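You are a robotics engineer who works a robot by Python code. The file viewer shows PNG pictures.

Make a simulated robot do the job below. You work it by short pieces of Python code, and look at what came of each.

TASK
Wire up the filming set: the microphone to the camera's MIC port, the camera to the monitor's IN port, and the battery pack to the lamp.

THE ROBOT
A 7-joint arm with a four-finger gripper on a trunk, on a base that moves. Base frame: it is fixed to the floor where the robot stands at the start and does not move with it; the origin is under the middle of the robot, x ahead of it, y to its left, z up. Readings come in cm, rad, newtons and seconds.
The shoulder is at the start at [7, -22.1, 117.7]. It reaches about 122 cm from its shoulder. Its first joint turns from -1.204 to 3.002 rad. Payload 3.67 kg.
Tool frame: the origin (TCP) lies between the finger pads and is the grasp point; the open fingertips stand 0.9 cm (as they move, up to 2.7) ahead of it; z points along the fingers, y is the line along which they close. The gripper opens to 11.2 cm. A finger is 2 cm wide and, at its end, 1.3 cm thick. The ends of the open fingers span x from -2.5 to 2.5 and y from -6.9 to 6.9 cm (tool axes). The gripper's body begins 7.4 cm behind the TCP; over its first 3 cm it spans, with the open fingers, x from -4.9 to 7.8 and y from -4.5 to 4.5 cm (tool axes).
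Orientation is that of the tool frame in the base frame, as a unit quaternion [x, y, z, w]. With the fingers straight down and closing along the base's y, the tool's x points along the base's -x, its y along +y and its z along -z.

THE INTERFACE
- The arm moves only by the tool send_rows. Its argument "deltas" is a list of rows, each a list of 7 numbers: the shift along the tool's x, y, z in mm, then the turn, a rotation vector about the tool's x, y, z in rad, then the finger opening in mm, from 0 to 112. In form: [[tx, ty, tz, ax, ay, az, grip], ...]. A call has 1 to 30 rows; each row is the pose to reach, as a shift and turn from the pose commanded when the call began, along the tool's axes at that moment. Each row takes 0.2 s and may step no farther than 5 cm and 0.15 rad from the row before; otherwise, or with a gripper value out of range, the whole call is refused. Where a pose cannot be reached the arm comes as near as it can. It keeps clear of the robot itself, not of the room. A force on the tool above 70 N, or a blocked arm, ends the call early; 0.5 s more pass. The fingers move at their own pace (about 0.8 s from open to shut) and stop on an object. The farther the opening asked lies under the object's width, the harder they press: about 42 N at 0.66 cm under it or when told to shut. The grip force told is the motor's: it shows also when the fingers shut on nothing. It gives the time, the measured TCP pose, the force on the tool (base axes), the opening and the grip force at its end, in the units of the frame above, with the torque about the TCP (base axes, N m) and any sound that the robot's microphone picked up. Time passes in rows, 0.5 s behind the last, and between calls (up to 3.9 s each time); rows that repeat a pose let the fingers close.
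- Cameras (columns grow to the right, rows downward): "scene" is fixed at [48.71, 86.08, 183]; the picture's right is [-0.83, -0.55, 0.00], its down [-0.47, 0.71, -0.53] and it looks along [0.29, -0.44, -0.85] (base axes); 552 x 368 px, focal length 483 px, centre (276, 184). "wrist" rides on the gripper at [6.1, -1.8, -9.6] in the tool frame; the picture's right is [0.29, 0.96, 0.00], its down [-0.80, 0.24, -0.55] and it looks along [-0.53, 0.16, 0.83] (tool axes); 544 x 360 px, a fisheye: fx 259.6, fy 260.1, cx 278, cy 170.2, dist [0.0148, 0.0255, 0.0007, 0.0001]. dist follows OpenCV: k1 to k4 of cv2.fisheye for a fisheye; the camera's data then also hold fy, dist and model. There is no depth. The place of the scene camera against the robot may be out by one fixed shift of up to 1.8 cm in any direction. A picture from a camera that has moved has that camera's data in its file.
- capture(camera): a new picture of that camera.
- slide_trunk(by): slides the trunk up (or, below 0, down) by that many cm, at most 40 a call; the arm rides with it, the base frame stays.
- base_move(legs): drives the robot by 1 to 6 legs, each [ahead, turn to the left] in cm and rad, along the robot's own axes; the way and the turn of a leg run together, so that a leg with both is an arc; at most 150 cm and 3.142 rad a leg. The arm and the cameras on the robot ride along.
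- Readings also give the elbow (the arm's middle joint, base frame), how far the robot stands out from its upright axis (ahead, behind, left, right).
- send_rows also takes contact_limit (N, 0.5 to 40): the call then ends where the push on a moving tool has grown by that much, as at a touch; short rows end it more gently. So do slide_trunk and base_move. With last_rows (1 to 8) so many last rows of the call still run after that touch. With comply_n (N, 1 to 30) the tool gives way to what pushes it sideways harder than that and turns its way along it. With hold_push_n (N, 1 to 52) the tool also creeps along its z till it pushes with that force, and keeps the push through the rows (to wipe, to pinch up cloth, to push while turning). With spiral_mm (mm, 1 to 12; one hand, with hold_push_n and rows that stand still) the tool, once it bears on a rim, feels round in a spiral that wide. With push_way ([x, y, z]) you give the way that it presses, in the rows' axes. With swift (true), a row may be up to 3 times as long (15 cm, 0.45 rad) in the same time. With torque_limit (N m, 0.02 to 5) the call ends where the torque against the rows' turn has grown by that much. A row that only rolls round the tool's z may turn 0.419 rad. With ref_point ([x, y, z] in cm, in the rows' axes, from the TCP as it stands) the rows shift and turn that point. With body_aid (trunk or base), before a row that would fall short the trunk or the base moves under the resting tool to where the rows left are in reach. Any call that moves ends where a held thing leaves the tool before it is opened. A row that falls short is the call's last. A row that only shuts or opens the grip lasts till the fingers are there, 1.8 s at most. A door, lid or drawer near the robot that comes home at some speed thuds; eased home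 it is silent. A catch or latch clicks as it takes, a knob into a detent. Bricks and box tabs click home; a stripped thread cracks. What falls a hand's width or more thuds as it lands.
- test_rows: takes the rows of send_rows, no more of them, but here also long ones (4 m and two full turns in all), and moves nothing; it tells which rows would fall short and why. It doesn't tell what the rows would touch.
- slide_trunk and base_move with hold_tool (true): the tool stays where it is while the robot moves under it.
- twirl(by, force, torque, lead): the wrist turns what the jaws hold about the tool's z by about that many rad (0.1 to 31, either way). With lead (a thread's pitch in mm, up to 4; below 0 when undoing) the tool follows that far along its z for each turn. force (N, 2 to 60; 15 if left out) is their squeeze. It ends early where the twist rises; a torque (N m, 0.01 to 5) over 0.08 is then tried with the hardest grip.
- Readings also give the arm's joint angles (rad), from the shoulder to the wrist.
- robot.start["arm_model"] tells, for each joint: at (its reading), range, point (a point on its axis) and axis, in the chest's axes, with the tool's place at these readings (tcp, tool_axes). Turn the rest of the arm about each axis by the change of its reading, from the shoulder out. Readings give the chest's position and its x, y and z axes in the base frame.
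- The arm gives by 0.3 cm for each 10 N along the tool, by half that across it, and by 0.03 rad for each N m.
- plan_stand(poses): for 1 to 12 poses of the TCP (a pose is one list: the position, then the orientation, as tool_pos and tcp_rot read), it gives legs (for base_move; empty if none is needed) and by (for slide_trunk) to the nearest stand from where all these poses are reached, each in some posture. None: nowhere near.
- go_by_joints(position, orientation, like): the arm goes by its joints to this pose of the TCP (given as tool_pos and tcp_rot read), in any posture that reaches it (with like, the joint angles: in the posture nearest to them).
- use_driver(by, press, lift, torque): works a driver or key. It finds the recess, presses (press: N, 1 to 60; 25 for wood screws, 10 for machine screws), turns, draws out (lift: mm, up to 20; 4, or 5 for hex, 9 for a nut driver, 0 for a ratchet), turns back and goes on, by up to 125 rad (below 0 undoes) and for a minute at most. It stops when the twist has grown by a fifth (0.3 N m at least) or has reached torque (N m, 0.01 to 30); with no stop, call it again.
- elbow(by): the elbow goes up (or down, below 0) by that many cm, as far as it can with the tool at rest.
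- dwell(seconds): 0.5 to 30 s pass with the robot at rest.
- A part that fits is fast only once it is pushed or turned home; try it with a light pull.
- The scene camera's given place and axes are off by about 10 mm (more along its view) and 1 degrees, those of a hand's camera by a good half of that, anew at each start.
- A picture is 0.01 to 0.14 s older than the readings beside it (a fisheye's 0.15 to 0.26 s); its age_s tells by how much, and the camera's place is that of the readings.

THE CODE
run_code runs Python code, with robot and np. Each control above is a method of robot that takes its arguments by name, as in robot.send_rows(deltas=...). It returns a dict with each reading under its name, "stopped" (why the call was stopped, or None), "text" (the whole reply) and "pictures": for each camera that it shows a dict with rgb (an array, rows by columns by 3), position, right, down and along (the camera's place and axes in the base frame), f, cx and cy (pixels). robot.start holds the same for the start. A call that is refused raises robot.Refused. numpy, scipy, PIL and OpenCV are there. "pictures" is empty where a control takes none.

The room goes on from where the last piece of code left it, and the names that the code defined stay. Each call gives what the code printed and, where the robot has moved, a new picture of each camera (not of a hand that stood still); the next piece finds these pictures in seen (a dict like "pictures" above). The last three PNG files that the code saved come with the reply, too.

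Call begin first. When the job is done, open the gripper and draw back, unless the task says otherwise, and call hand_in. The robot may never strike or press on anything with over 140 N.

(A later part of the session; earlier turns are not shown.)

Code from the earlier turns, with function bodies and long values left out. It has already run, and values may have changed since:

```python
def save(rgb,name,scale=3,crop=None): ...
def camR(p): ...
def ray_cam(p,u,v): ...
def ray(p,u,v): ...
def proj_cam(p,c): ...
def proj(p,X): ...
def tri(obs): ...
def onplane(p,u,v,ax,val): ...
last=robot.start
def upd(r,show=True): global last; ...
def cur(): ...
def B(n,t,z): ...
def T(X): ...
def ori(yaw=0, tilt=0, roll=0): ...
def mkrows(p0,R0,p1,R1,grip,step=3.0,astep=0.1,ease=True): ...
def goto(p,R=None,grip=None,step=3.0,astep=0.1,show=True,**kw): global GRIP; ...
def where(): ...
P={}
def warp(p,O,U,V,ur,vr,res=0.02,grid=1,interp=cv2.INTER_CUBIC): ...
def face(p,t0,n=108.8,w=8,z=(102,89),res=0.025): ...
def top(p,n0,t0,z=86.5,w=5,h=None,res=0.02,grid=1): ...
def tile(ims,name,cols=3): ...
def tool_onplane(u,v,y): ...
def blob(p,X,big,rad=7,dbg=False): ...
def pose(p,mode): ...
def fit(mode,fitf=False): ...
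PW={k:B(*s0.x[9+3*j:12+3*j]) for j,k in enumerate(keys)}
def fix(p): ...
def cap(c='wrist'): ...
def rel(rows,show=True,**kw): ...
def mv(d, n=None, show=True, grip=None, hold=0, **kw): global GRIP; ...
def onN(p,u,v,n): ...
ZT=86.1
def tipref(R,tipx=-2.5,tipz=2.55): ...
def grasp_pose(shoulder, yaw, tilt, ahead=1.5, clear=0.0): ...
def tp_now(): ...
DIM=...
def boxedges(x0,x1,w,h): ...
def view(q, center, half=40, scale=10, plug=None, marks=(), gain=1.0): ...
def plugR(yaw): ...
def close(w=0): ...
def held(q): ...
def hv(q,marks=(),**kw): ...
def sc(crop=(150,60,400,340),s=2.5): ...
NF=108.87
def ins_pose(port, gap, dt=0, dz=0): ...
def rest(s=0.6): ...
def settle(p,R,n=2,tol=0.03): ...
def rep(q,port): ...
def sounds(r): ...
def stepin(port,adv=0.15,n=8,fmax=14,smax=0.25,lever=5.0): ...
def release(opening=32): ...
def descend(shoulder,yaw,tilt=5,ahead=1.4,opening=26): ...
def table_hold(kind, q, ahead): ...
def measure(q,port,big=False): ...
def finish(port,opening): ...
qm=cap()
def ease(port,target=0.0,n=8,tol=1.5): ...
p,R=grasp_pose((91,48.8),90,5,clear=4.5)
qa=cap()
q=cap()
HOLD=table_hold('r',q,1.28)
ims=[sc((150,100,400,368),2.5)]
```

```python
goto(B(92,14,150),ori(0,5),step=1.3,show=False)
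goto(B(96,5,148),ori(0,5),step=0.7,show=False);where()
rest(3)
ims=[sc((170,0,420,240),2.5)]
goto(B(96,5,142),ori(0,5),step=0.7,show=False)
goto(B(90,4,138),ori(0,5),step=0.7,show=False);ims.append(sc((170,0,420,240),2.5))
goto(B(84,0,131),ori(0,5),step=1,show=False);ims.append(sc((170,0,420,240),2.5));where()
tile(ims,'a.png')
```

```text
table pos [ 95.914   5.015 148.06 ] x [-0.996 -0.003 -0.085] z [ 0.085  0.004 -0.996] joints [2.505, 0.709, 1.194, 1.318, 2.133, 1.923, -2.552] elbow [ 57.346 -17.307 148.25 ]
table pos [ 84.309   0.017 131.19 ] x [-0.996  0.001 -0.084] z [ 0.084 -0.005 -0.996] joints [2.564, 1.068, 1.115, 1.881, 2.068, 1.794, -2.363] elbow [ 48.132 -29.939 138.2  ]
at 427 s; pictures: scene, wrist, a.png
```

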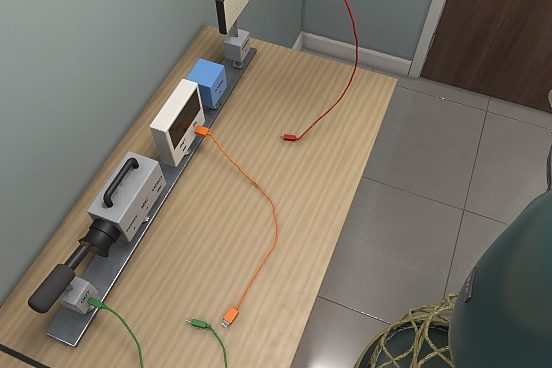

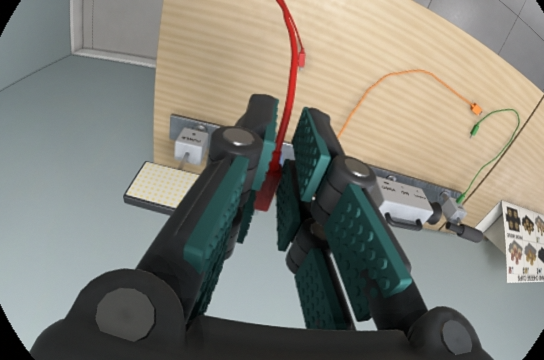

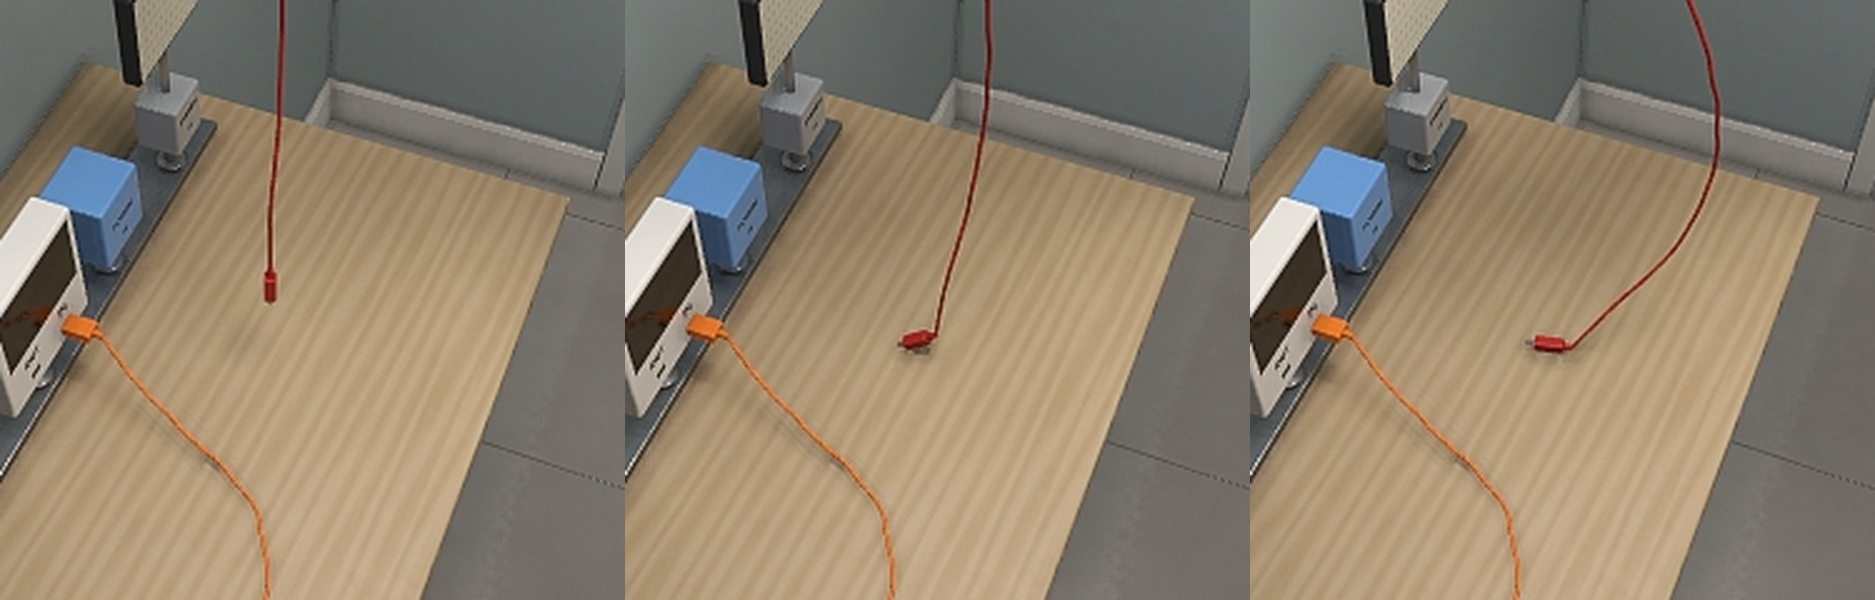

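```python
goto(B(86,-6,118),ori(0,5),step=1.5,show=False)
goto(B(93,-11,104),ori(0,5),step=1.5,show=False);where()
PW['lamp']=B(NF,-12.4,93.58)
p,R=ins_pose(PW['lamp'],5,dt=-0.5); goto(p,R,step=1.5,show=False)
qa=settle(p,R);rep(qa,PW['lamp']);measure(qa,PW['lamp'])
p,R=ins_pose(PW['lamp'],1.3,dt=-0.6); goto(p,R,step=1,show=False)
qb=settle(p,R);rep(qb,PW['lamp']);e=measure(qb,PW['lamp']);where()
tile([hv(qa,marks=[PW['lamp']],half=60,scale=7),hv(qb,marks=[PW['lamp']],half=60,scale=7)],'a.png')
```

```text
table pos [ 92.703 -10.853 104.04 ] x [-0.996  0.003 -0.088] z [ 0.088 -0.001 -0.996] joints [2.286, 1.218, 0.906, 1.871, 1.747, 1.449, -2.562] elbow [ 48.627 -33.663 127.9  ]
tip-port [-4.977 -0.706 -0.044] axis [ 1.     0.004 -0.004] F [-0.208  1.982  0.4  ]
hole [108.87  -12.648  93.543] tip-hole [-4.977 -0.458 -0.007] area 52.0
tip-port [-1.551 -0.642  0.035] axis [ 1.    -0.004 -0.004] F [ 0.528 -0.414 -0.8  ]
no blob
table pos [102.264 -12.867  95.75 ] x [-0.997  0.005 -0.082] z [ 0.082 -0.004 -0.997] joints [2.087, 1.068, 0.897, 1.623, 1.761, 1.281, -2.672] elbow [ 56.91  -30.038 127.26 ]
at 441 s; pictures: scene, wrist, a.png
```

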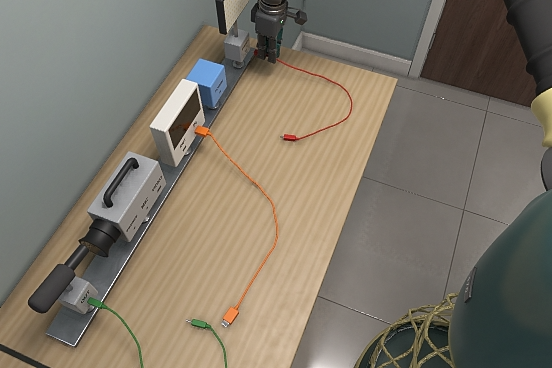

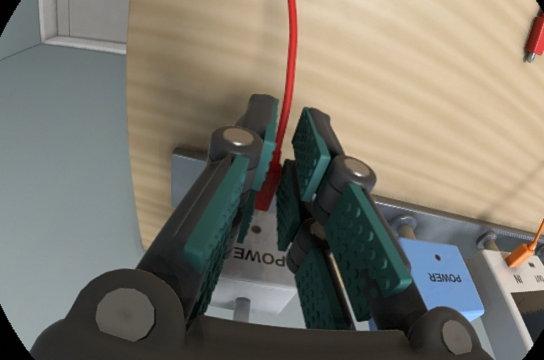

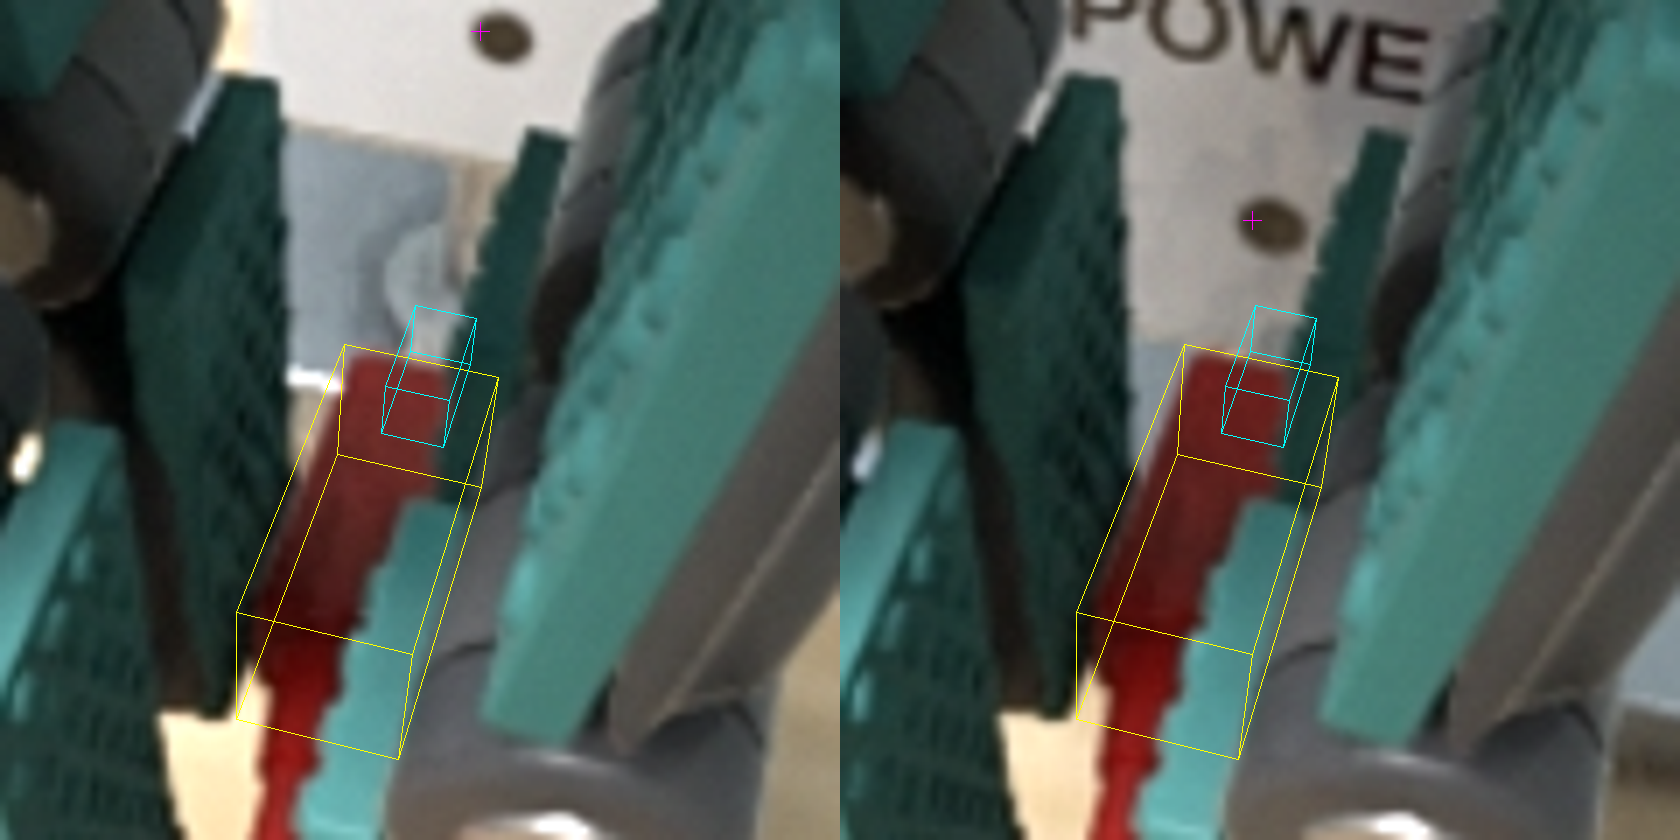

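```python
PW['lamp']=B(NF,-12.62,93.55)
mv((1.1,0.42,-0.03),n=4,show=False);rest();q=cap();rep(q,PW['lamp'])
ims=[hv(q,marks=[PW['lamp']],half=36,scale=9)]
r=mv((1.1,0,0),n=20,contact_limit=4); rest(); q=cap(); rep(q,PW['lamp']);print(sounds(r))
ims+=[hv(q,marks=[PW['lamp']],half=36,scale=9),view(q,held(q)[1],half=36,scale=9,gain=1.4)]
tile(ims,'a.png')
```

```text
tip-port [-0.511  0.037 -0.009] axis [ 1.    -0.006 -0.005] F [ 0.118  0.078 -0.7  ]
t 445.0 pos [104.01, 8.58, 95.58] rot [-0.098, 0.994, 0.001, 0.041] F [0.5, 0.2, 0.3] T [0.01, -0.02, 0.0] w 1.33 gf 41.5 stopped stopped in row 10: the force on the tool changed by as much as was asked; the commanded pose now lies on the row's line, as far along as the tool got
tip-port [-0.108  0.196 -0.03 ] axis [ 1.    -0.003 -0.005] F [ 0.094 -1.04   1.1  ]
[]
at 446 s; pictures: scene, wrist, a.png
```

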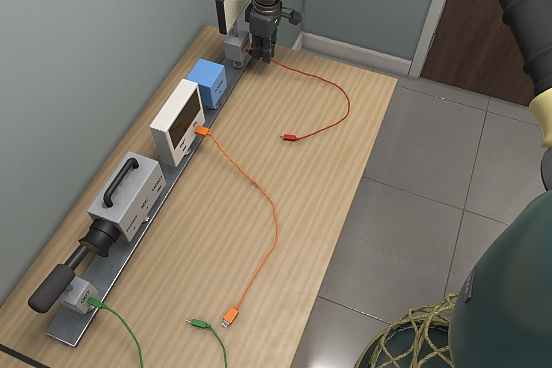

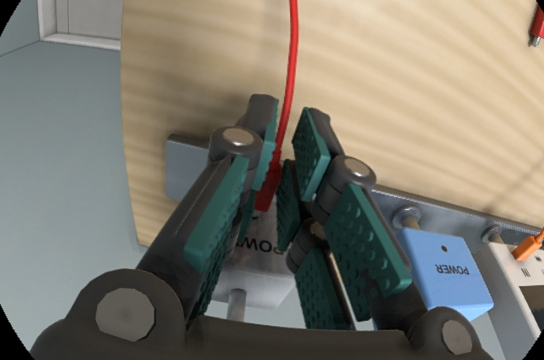

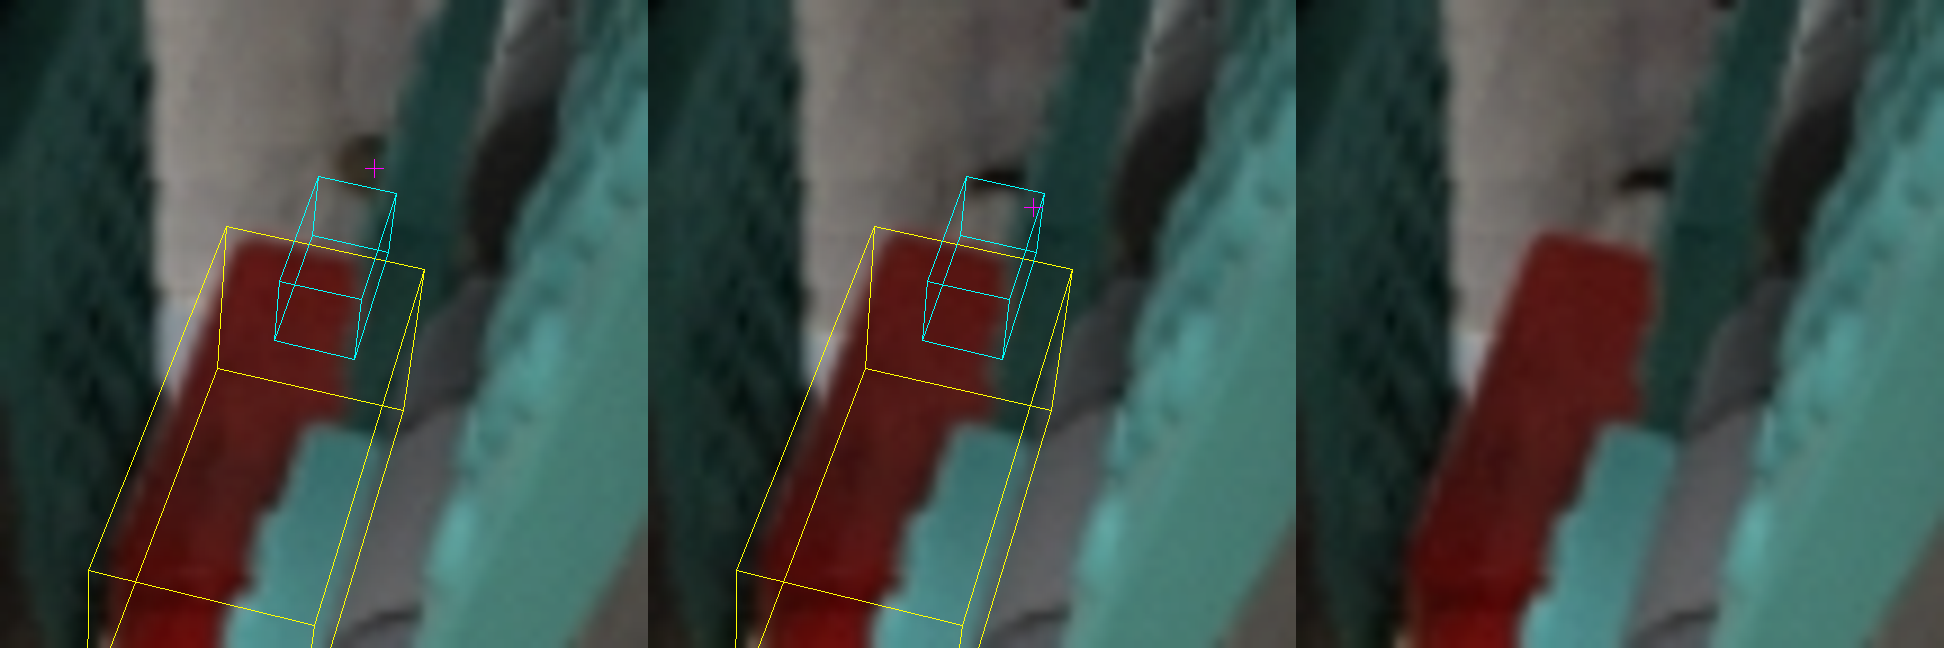

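```python
mv((0,0,0.07),n=1,hold=1,show=False)
q=stepin(PW['lamp'],adv=0.12,n=4,fmax=7)
tile([hv(q,marks=[PW['lamp']],half=36,scale=9),view(q,held(q)[1],half=36,scale=9,gain=1.4)],'a.png')
```

```text
shoulder-port [-1.156  0.142 -0.005] F [-1.378 -1.249 -0.3  ] Tq [-0.01   0.053 -0.09 ] w 1.33 [] None
shoulder-port [-1.059  0.073 -0.007] F [-2.434 -0.421 -1.2  ] Tq [0.018 0.088 0.01 ] w 1.33 [] None
shoulder-port [-1.024  0.069 -0.016] F [-4.857  1.707  0.5  ] Tq [0.004 0.071 0.   ] w 1.33 [] None
shoulder-port [-0.806  0.088 -0.012] F [-5.413 -0.017  0.1  ] Tq [-0.016  0.024 -0.03 ] w 1.33 [] None
at 451 s; pictures: scene, wrist, a.png
```

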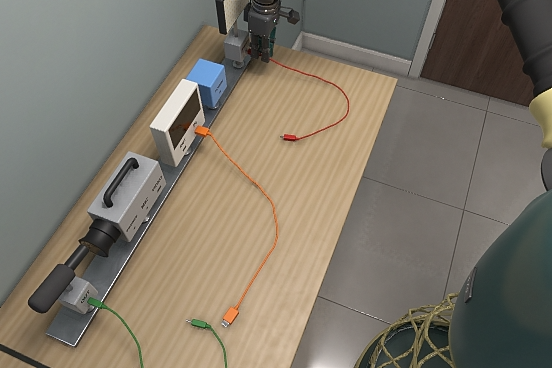

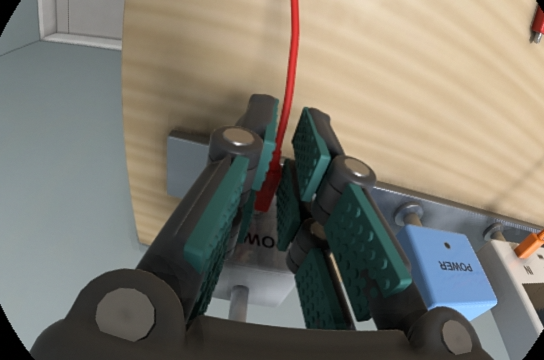

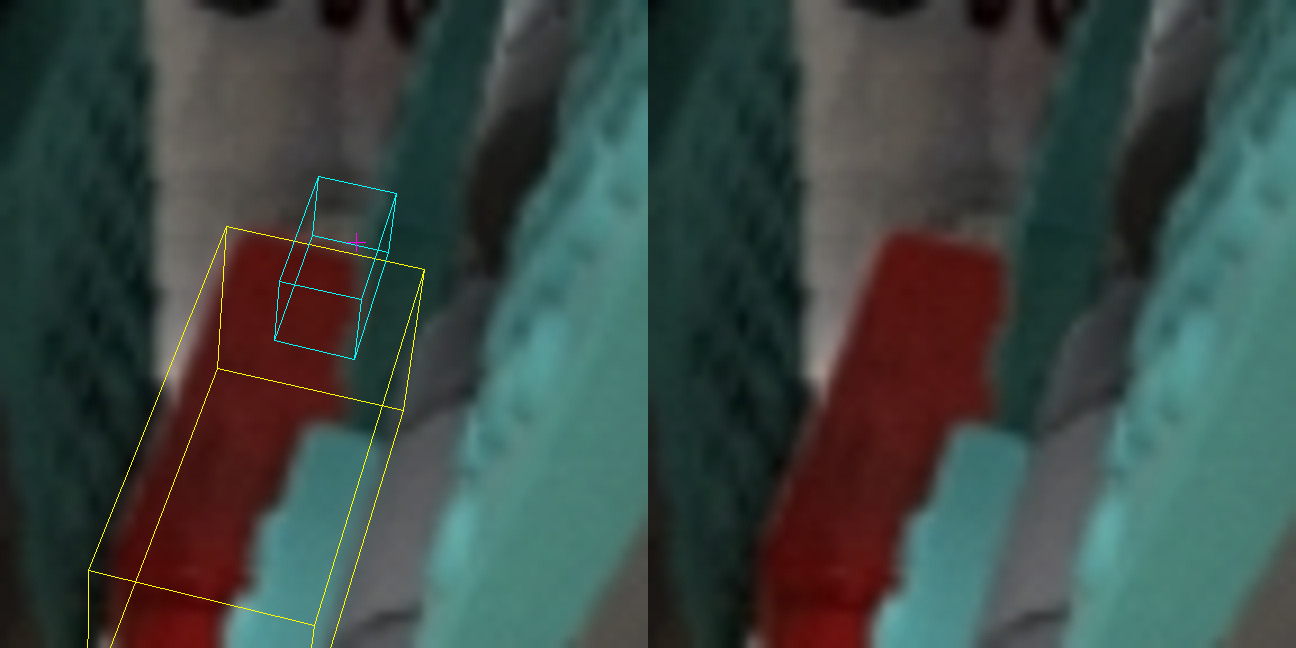

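```python
q=stepin(PW['lamp'],adv=0.13,n=11,fmax=16)
tile([hv(q,marks=[PW['lamp']],half=36,scale=9),view(q,held(q)[1],half=36,scale=9,gain=1.4)],'a.png')
```

```text
shoulder-port [-0.851  0.13   0.017] F [-8.005 -0.712  1.9  ] Tq [-0.011  0.094 -0.07 ] w 1.33 [] None
shoulder-port [-0.68   0.077 -0.03 ] F [-10.984  -0.308   0.5  ] Tq [ 0.014  0.171 -0.04 ] w 1.33 [] None
shoulder-port [-0.717 -0.021 -0.138] F [-12.039   0.52   -0.6  ] Tq [-0.001  0.296  0.01 ] w 1.33 [] None
shoulder-port [-0.507 -0.009  0.013] F [-9.184 -1.492 -0.7  ] Tq [ 0.007  0.233 -0.02 ] w 1.33 [] None
shoulder-port [-0.384  0.054  0.041] F [-9.564  1.647 -0.7  ] Tq [-0.003  0.235 -0.02 ] w 1.33 ['heard: snap'] None
shoulder-port [-0.316  0.049 -0.033] F [-11.412   0.596  -1.2  ] Tq [0.017 0.282 0.01 ] w 1.33 [] None
shoulder-port [-0.389 -0.049  0.073] F [-16.504   2.147  -1.3  ] Tq [0.037 0.533 0.09 ] w 1.33 [] None
at 458 s; pictures: scene, wrist, a.png
```

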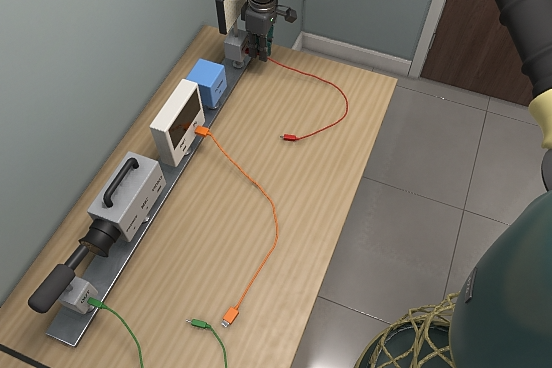

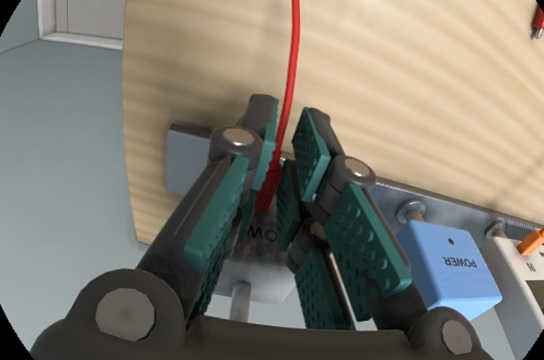

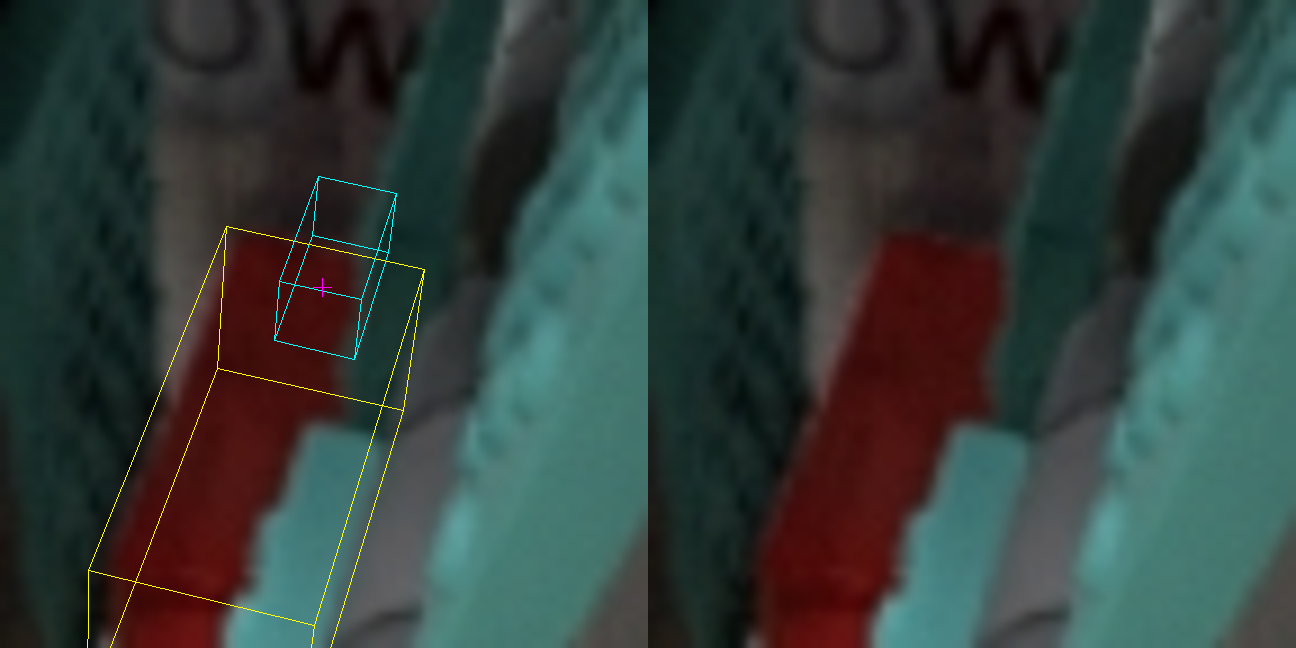

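```python
q=stepin(PW['lamp'],adv=0.1,n=2,fmax=20)
finish(PW['lamp'],32)
goto(B(97,-8,104),ori(0,5),grip=112,show=False)
goto(B(101,-7,101),ori(-50,15),show=False);rest()
q=cap();where()
o=PW['lamp']
tile([view(q,o,half=50,scale=8,plug=('r',o,plugR(0))),view(q,o,half=50,scale=8)],'a.png')
goto(B(88,4,102),ori(0,5),grip=60,show=False)
goto(B(87,5,96),ori(10,5),show=False);rest();q=cap();where();P['r2']=q
top(q,90,5.5,z=ZT+1.3,w=6,h=6,res=0.0125,grid=1).save('b.png')
```

```text
shoulder-port [-0.268  0.152 -0.056] F [-18.848  -0.334  -0.2  ] Tq [-0.008  0.512  0.   ] w 1.33 [] None
shoulder-port [-0.087  0.138  0.078] F [-20.634  -0.582  -0.5  ] Tq [-0.011  0.543 -0.03 ] w 1.33 [] None
ease 3 [-0.182  0.006 -0.016] F [ 3.217  0.261 -1.6  ]
ease -9 [-0.256  0.033 -0.027] F [-7.573 -0.596  1.2  ]
ease 0 [-0.316  0.067  0.061] F [-0.196  0.04   0.6  ]
t 482.9 pos [105.02, 8.67, 95.63] rot [-0.099, 0.994, 0.003, 0.045] F [0.3, -0.6, -0.3] T [0.02, 0.0, -0.01] w 3.22 gf 0.0 stopped None
[]
t 485.5 pos [102.01, 8.18, 101.93] rot [-0.099, 0.994, 0.002, 0.045] F [-1.0, 0.3, -0.2] T [0.01, 0.05, 0.0] w 3.22 gf 0.0 stopped None
[]
table pos [101.119  -6.979 100.98 ] x [-0.622  0.739 -0.258] z [ 0.167 -0.196 -0.966] joints [2.206, 0.991, 0.85, 1.785, 1.597, 1.337, -1.569] elbow [ 57.906 -28.006 132.33 ]
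table pos [87.078  4.677 95.95 ] x [-0.982 -0.168 -0.083] z [ 0.082  0.015 -0.997] joints [2.182, 1.098, 0.888, 2.136, 1.674, 1.267, -2.363] elbow [ 54.481 -30.736 129.1  ]
at 494 s; pictures: scene, wrist, a.png, b.png
```

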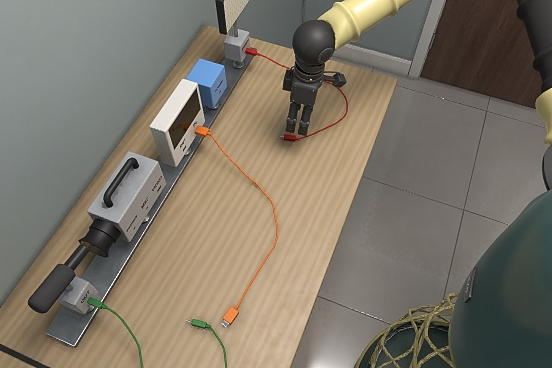

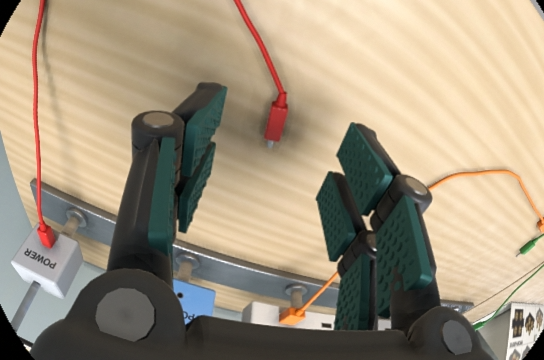

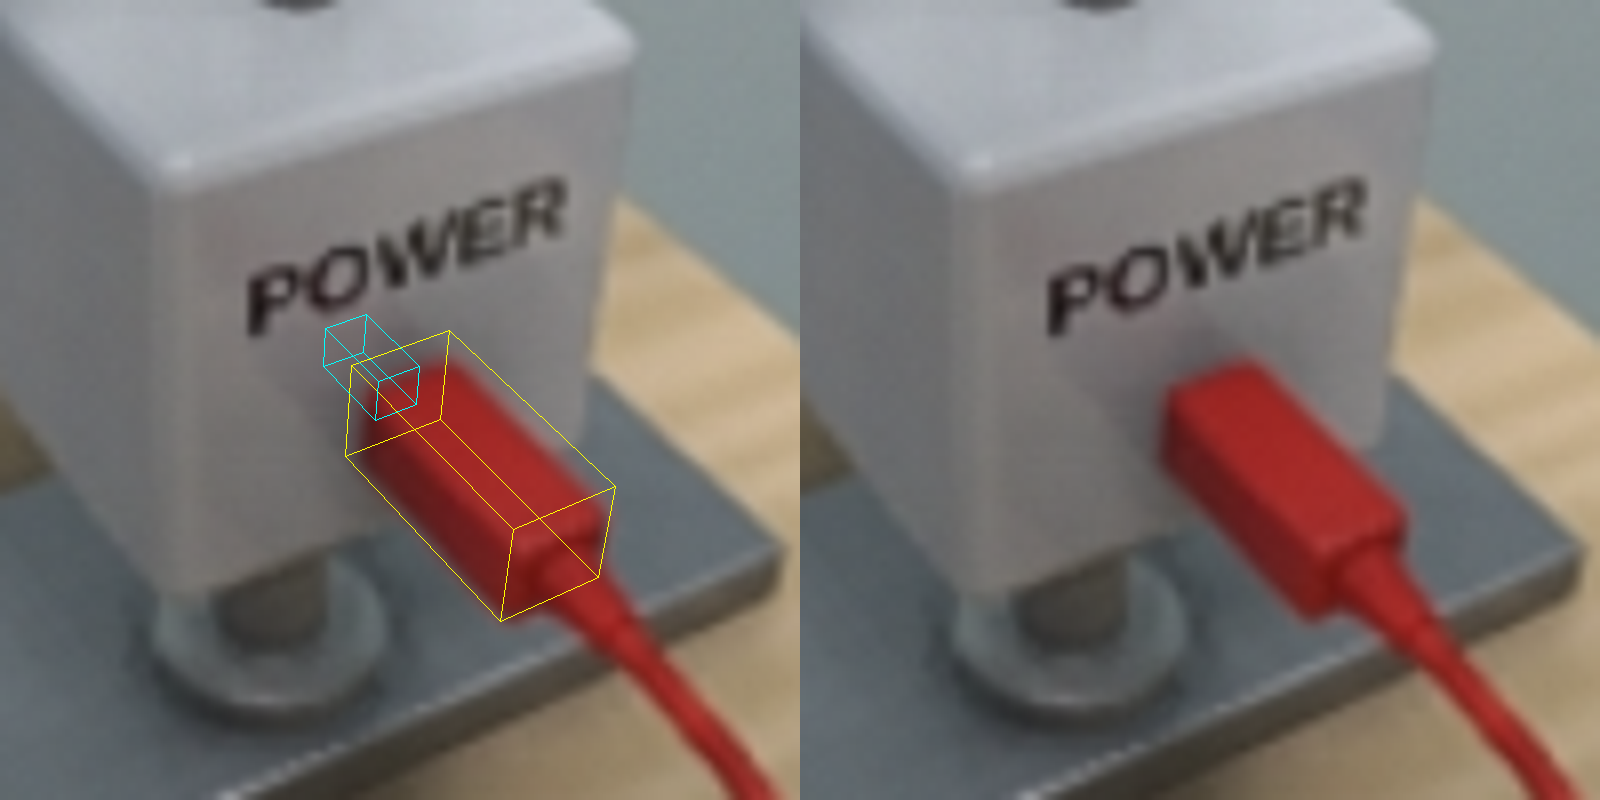

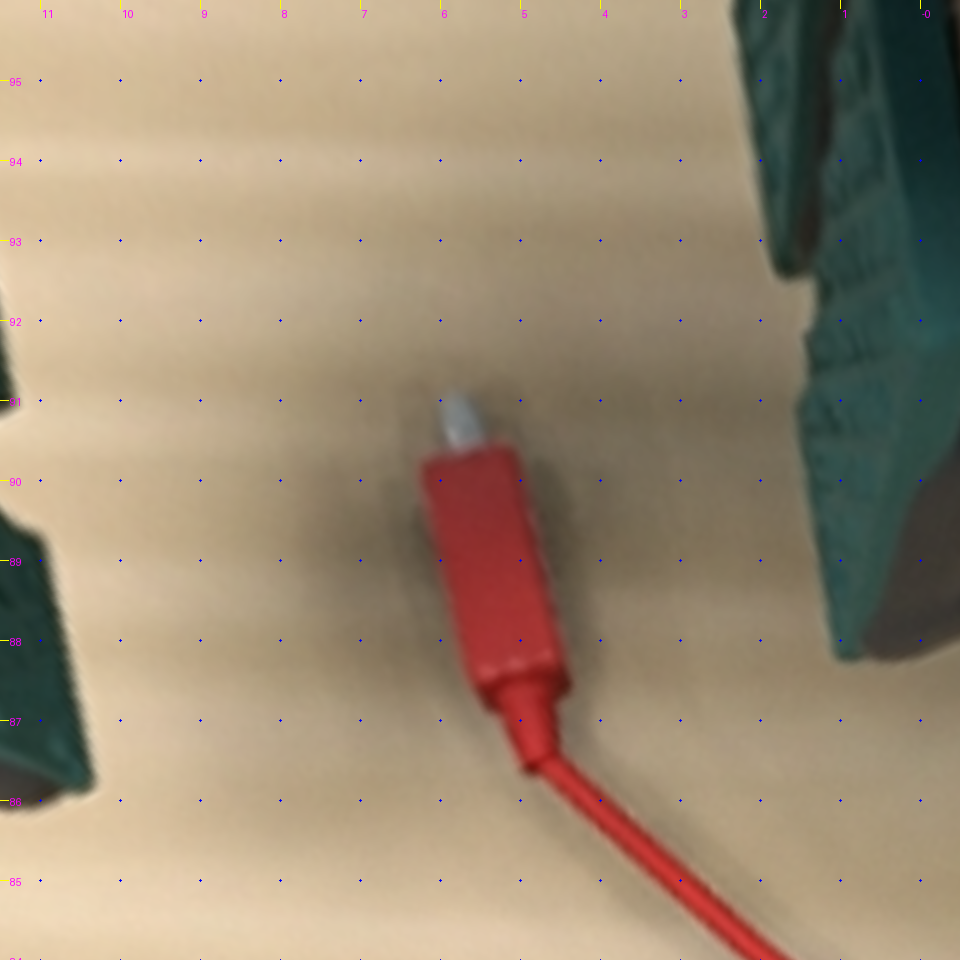

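```python
def pick(kind,shoulder,yaw,opening,ahead=1.4,tilt=5):
    global HOLD
    q=descend(shoulder,yaw,tilt,ahead,opening)
    mv((0,0,0.05),hold=1,show=False)
    qa=cap();HOLD=table_hold(kind,qa,ahead); a=hv(qa,half=36,scale=9)
    close(DIM[kind]['W']*10+4)
    r=mv((0,0,-0.4),n=8,contact_limit=2.0,show=False); print(r['stopped'])
    mv((0,0,0.02),hold=1,show=False)
    close(max(0,DIM[kind]['W']*10-13))
    q=cap();HOLD=table_hold(kind,q,ahead);HOLD[1][1]=-0.03
    tile([a,hv(q,half=36,scale=9),view(q,held(q)[1],half=36,scale=9,gain=1.4)],'a.png')
    return q
q=pick('r',(90.37,5.65),12,38)
```

```text
hover err [0.018 0.028 0.025]
stopped in row 5: the force on the tool changed by as much as was asked; the commanded pose now lies on the row's line, as far along as the tool got lowest tip z 86.42650629038457 err [-0.07  -0.051 -1.273] F [-0.1, 1.5, 2.3]
t 503.1 pos [83.64, 21.94, 89.29] rot [-0.201, 0.979, 0.007, 0.043] F [0.8, -0.5, 0.2] T [-0.02, -0.01, 0.02] w 1.74 gf 0.0 stopped None
stopped in row 3: the force on the tool changed by as much as was asked; the commanded pose now lies on the row's line, as far along as the tool got
t 505.9 pos [83.68, 22.03, 89.31] rot [-0.201, 0.979, 0.007, 0.043] F [-0.3, 0.8, -0.1] T [0.0, 0.02, 0.01] w 1.3 gf 42.2 stopped None
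at 506 s; pictures: scene, wrist, a.png
```

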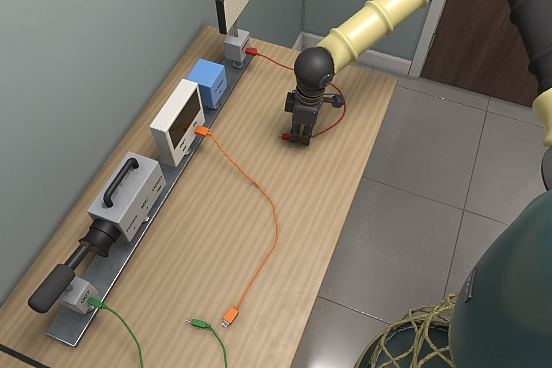

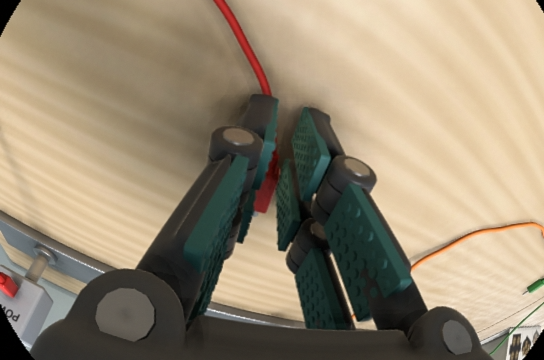

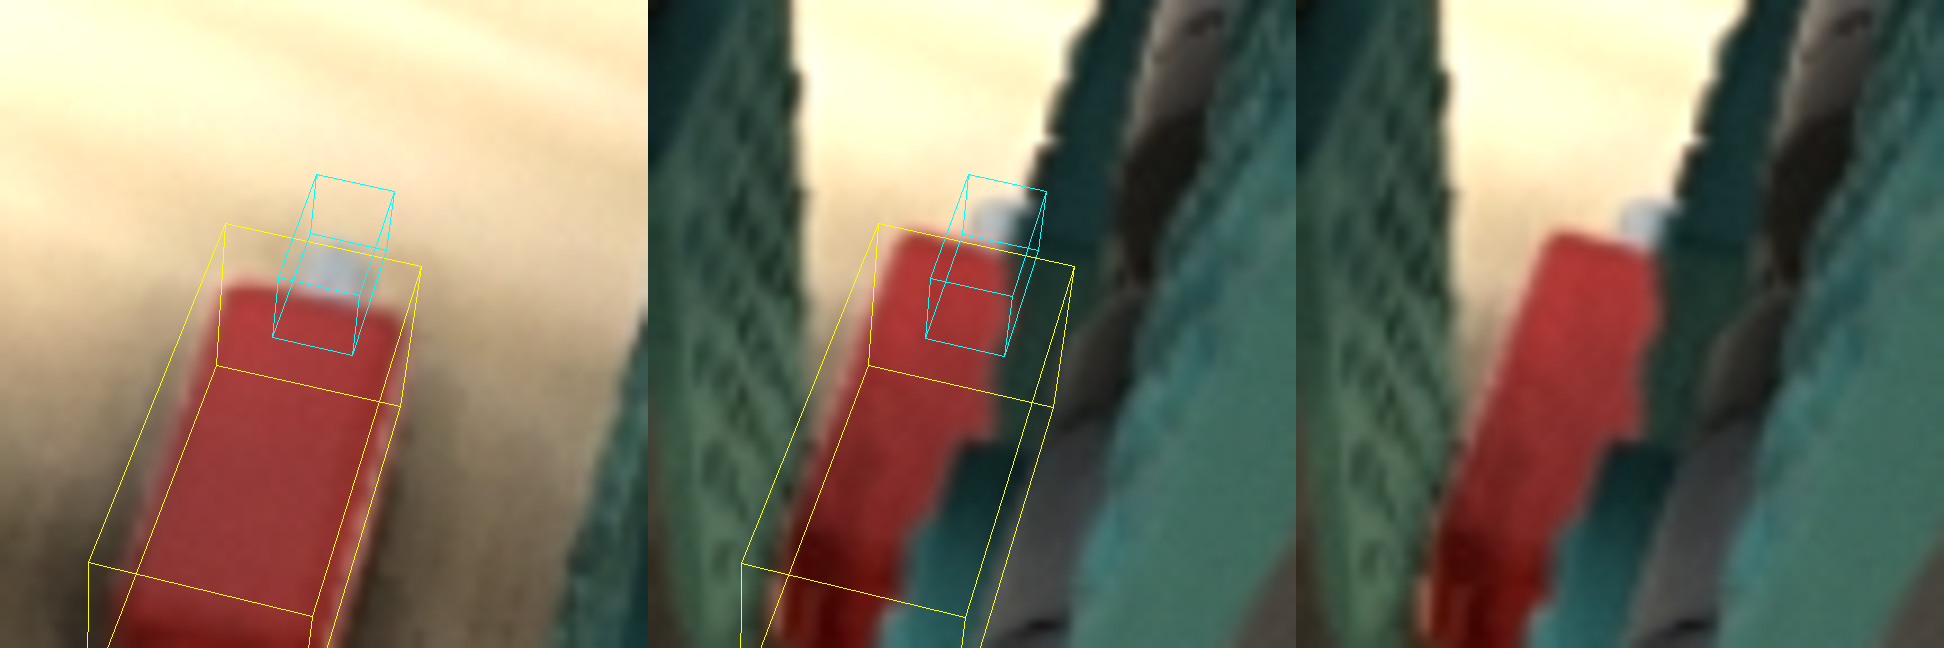

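```python
mv((0,0,1.5),n=3,show=False)
p,R=cur()
goto(p+B(7,-1,0),ori(15,5),step=0.8,show=False)
r=mv((0,0,-2.2),n=20,contact_limit=2.0)
mv((0,0,0.03),grip=36,hold=2,show=False);mv((0,0,4.5),n=4,show=False);rest()
q=cap();where();P['r3']=q
top(q,95,4.5,z=ZT+1.3,w=5,h=6,res=0.0125,grid=1).save('b.png')
```

```text
t 512.4 pos [90.78, 22.53, 89.29] rot [-0.233, 0.972, 0.013, 0.041] F [0.5, 0.3, 2.6] T [0.0, 0.01, 0.0] w 1.3 gf 41.6 stopped stopped in row 14: the force on the tool changed by as much as was asked; the commanded pose now lies on the row's line, as far along as the tool got
table pos [93.274  3.83  93.89 ] x [-0.961 -0.263 -0.086] z [ 0.081  0.031 -0.996] joints [2.126, 1.016, 0.874, 1.977, 1.712, 1.197, -2.555] elbow [ 58.215 -28.396 129.49 ]
at 515 s; pictures: scene, wrist, b.png
```

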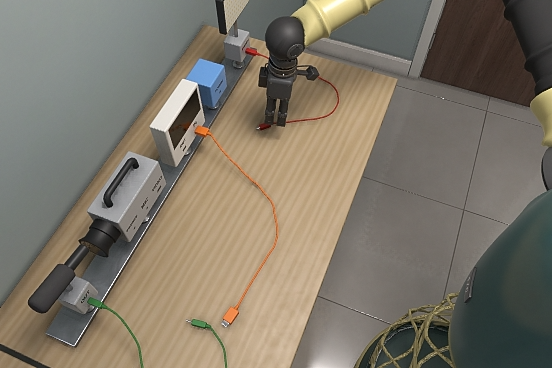

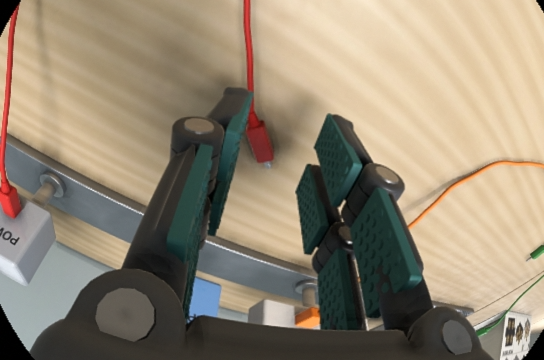

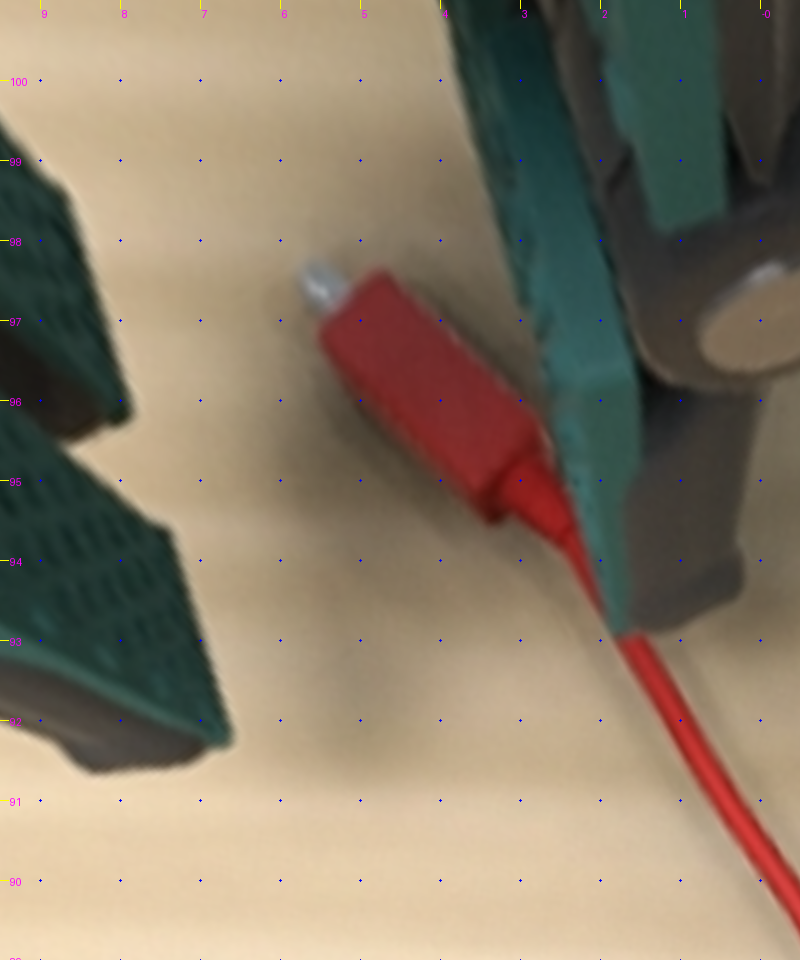

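```python
upd(robot.elbow(by=-12),False);where()
p,R=grasp_pose((97.25,5.07),42,5,1.4,clear=4)
goto(p,R,grip=30,show=False);rest();where()
q=cap();top(q,95.5,3.5,z=ZT+1.3,w=4,h=4,res=0.01,grid=0.5).save('b.png')
```

```text
table pos [93.256  3.844 93.86 ] x [-0.961 -0.263 -0.086] z [ 0.081  0.031 -0.996] joints [1.709, 1.112, 1.422, 1.979, 1.574, 1.45, -2.539] elbow [ 57.514 -30.876 118.06 ]
table pos [94.216  2.249 92.98 ] x [-0.77  -0.633 -0.083] z [ 0.066  0.051 -0.997] joints [1.707, 1.121, 1.405, 1.937, 1.599, 1.426, -3.012] elbow [ 57.27  -31.224 117.98 ]
at 519 s; pictures: scene, wrist, b.png
```

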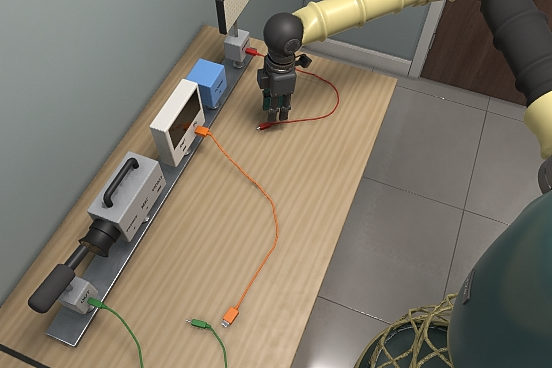

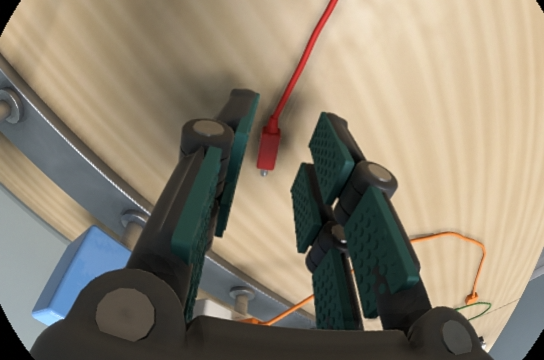

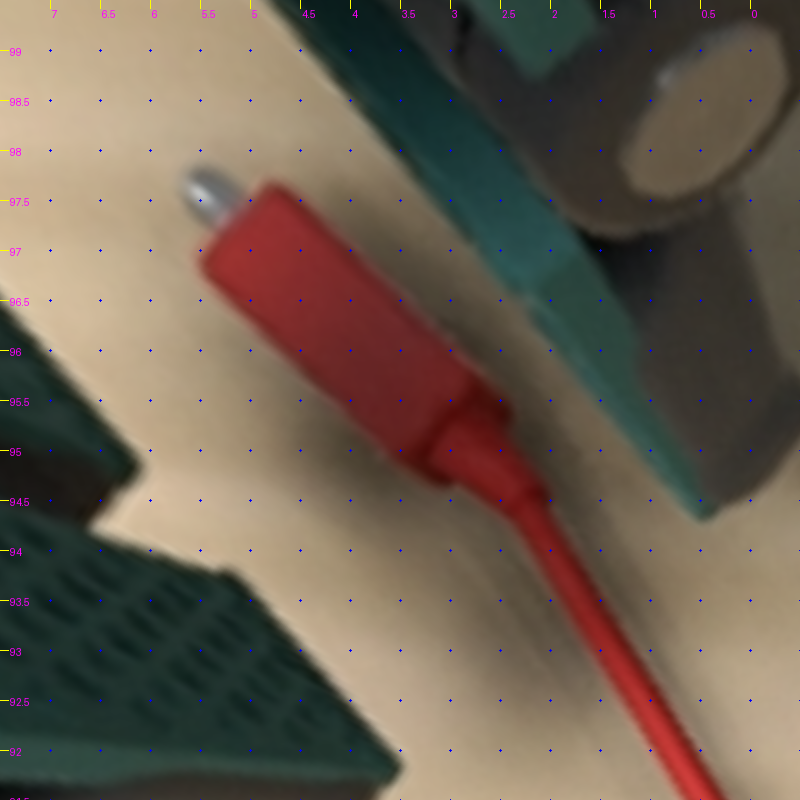

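```python
q=pick('r',(97.62,5.03),38,28);where()
```

```text
hover err [0.057 0.036 0.051]
stopped in row 8: the force on the tool changed by as much as was asked; the commanded pose now lies on the row's line, as far along as the tool got lowest tip z 86.31216588237972 err [ 0.002 -0.032 -1.375] F [0.4, 0.7, 1.1]
t 528.5 pos [92.0, 21.34, 88.92] rot [-0.417, 0.908, 0.02, 0.042] F [0.8, 0.7, 0.6] T [0.01, -0.03, 0.04] w 1.71 gf 0.0 stopped None
stopped in row 5: the force on the tool changed by as much as was asked; the commanded pose now lies on the row's line, as far along as the tool got
t 531.7 pos [91.87, 21.23, 88.96] rot [-0.417, 0.908, 0.021, 0.041] F [-0.2, -0.3, 0.9] T [0.0, 0.0, -0.01] w 1.33 gf 41.7 stopped None
table pos [94.26   2.414 88.96 ] x [-0.787 -0.61  -0.092] z [ 0.07   0.059 -0.996] joints [1.672, 1.117, 1.367, 1.936, 1.559, 1.358, -2.981] elbow [ 57.278 -31.133 116.99 ]
at 532 s; pictures: scene, wrist, a.png
```

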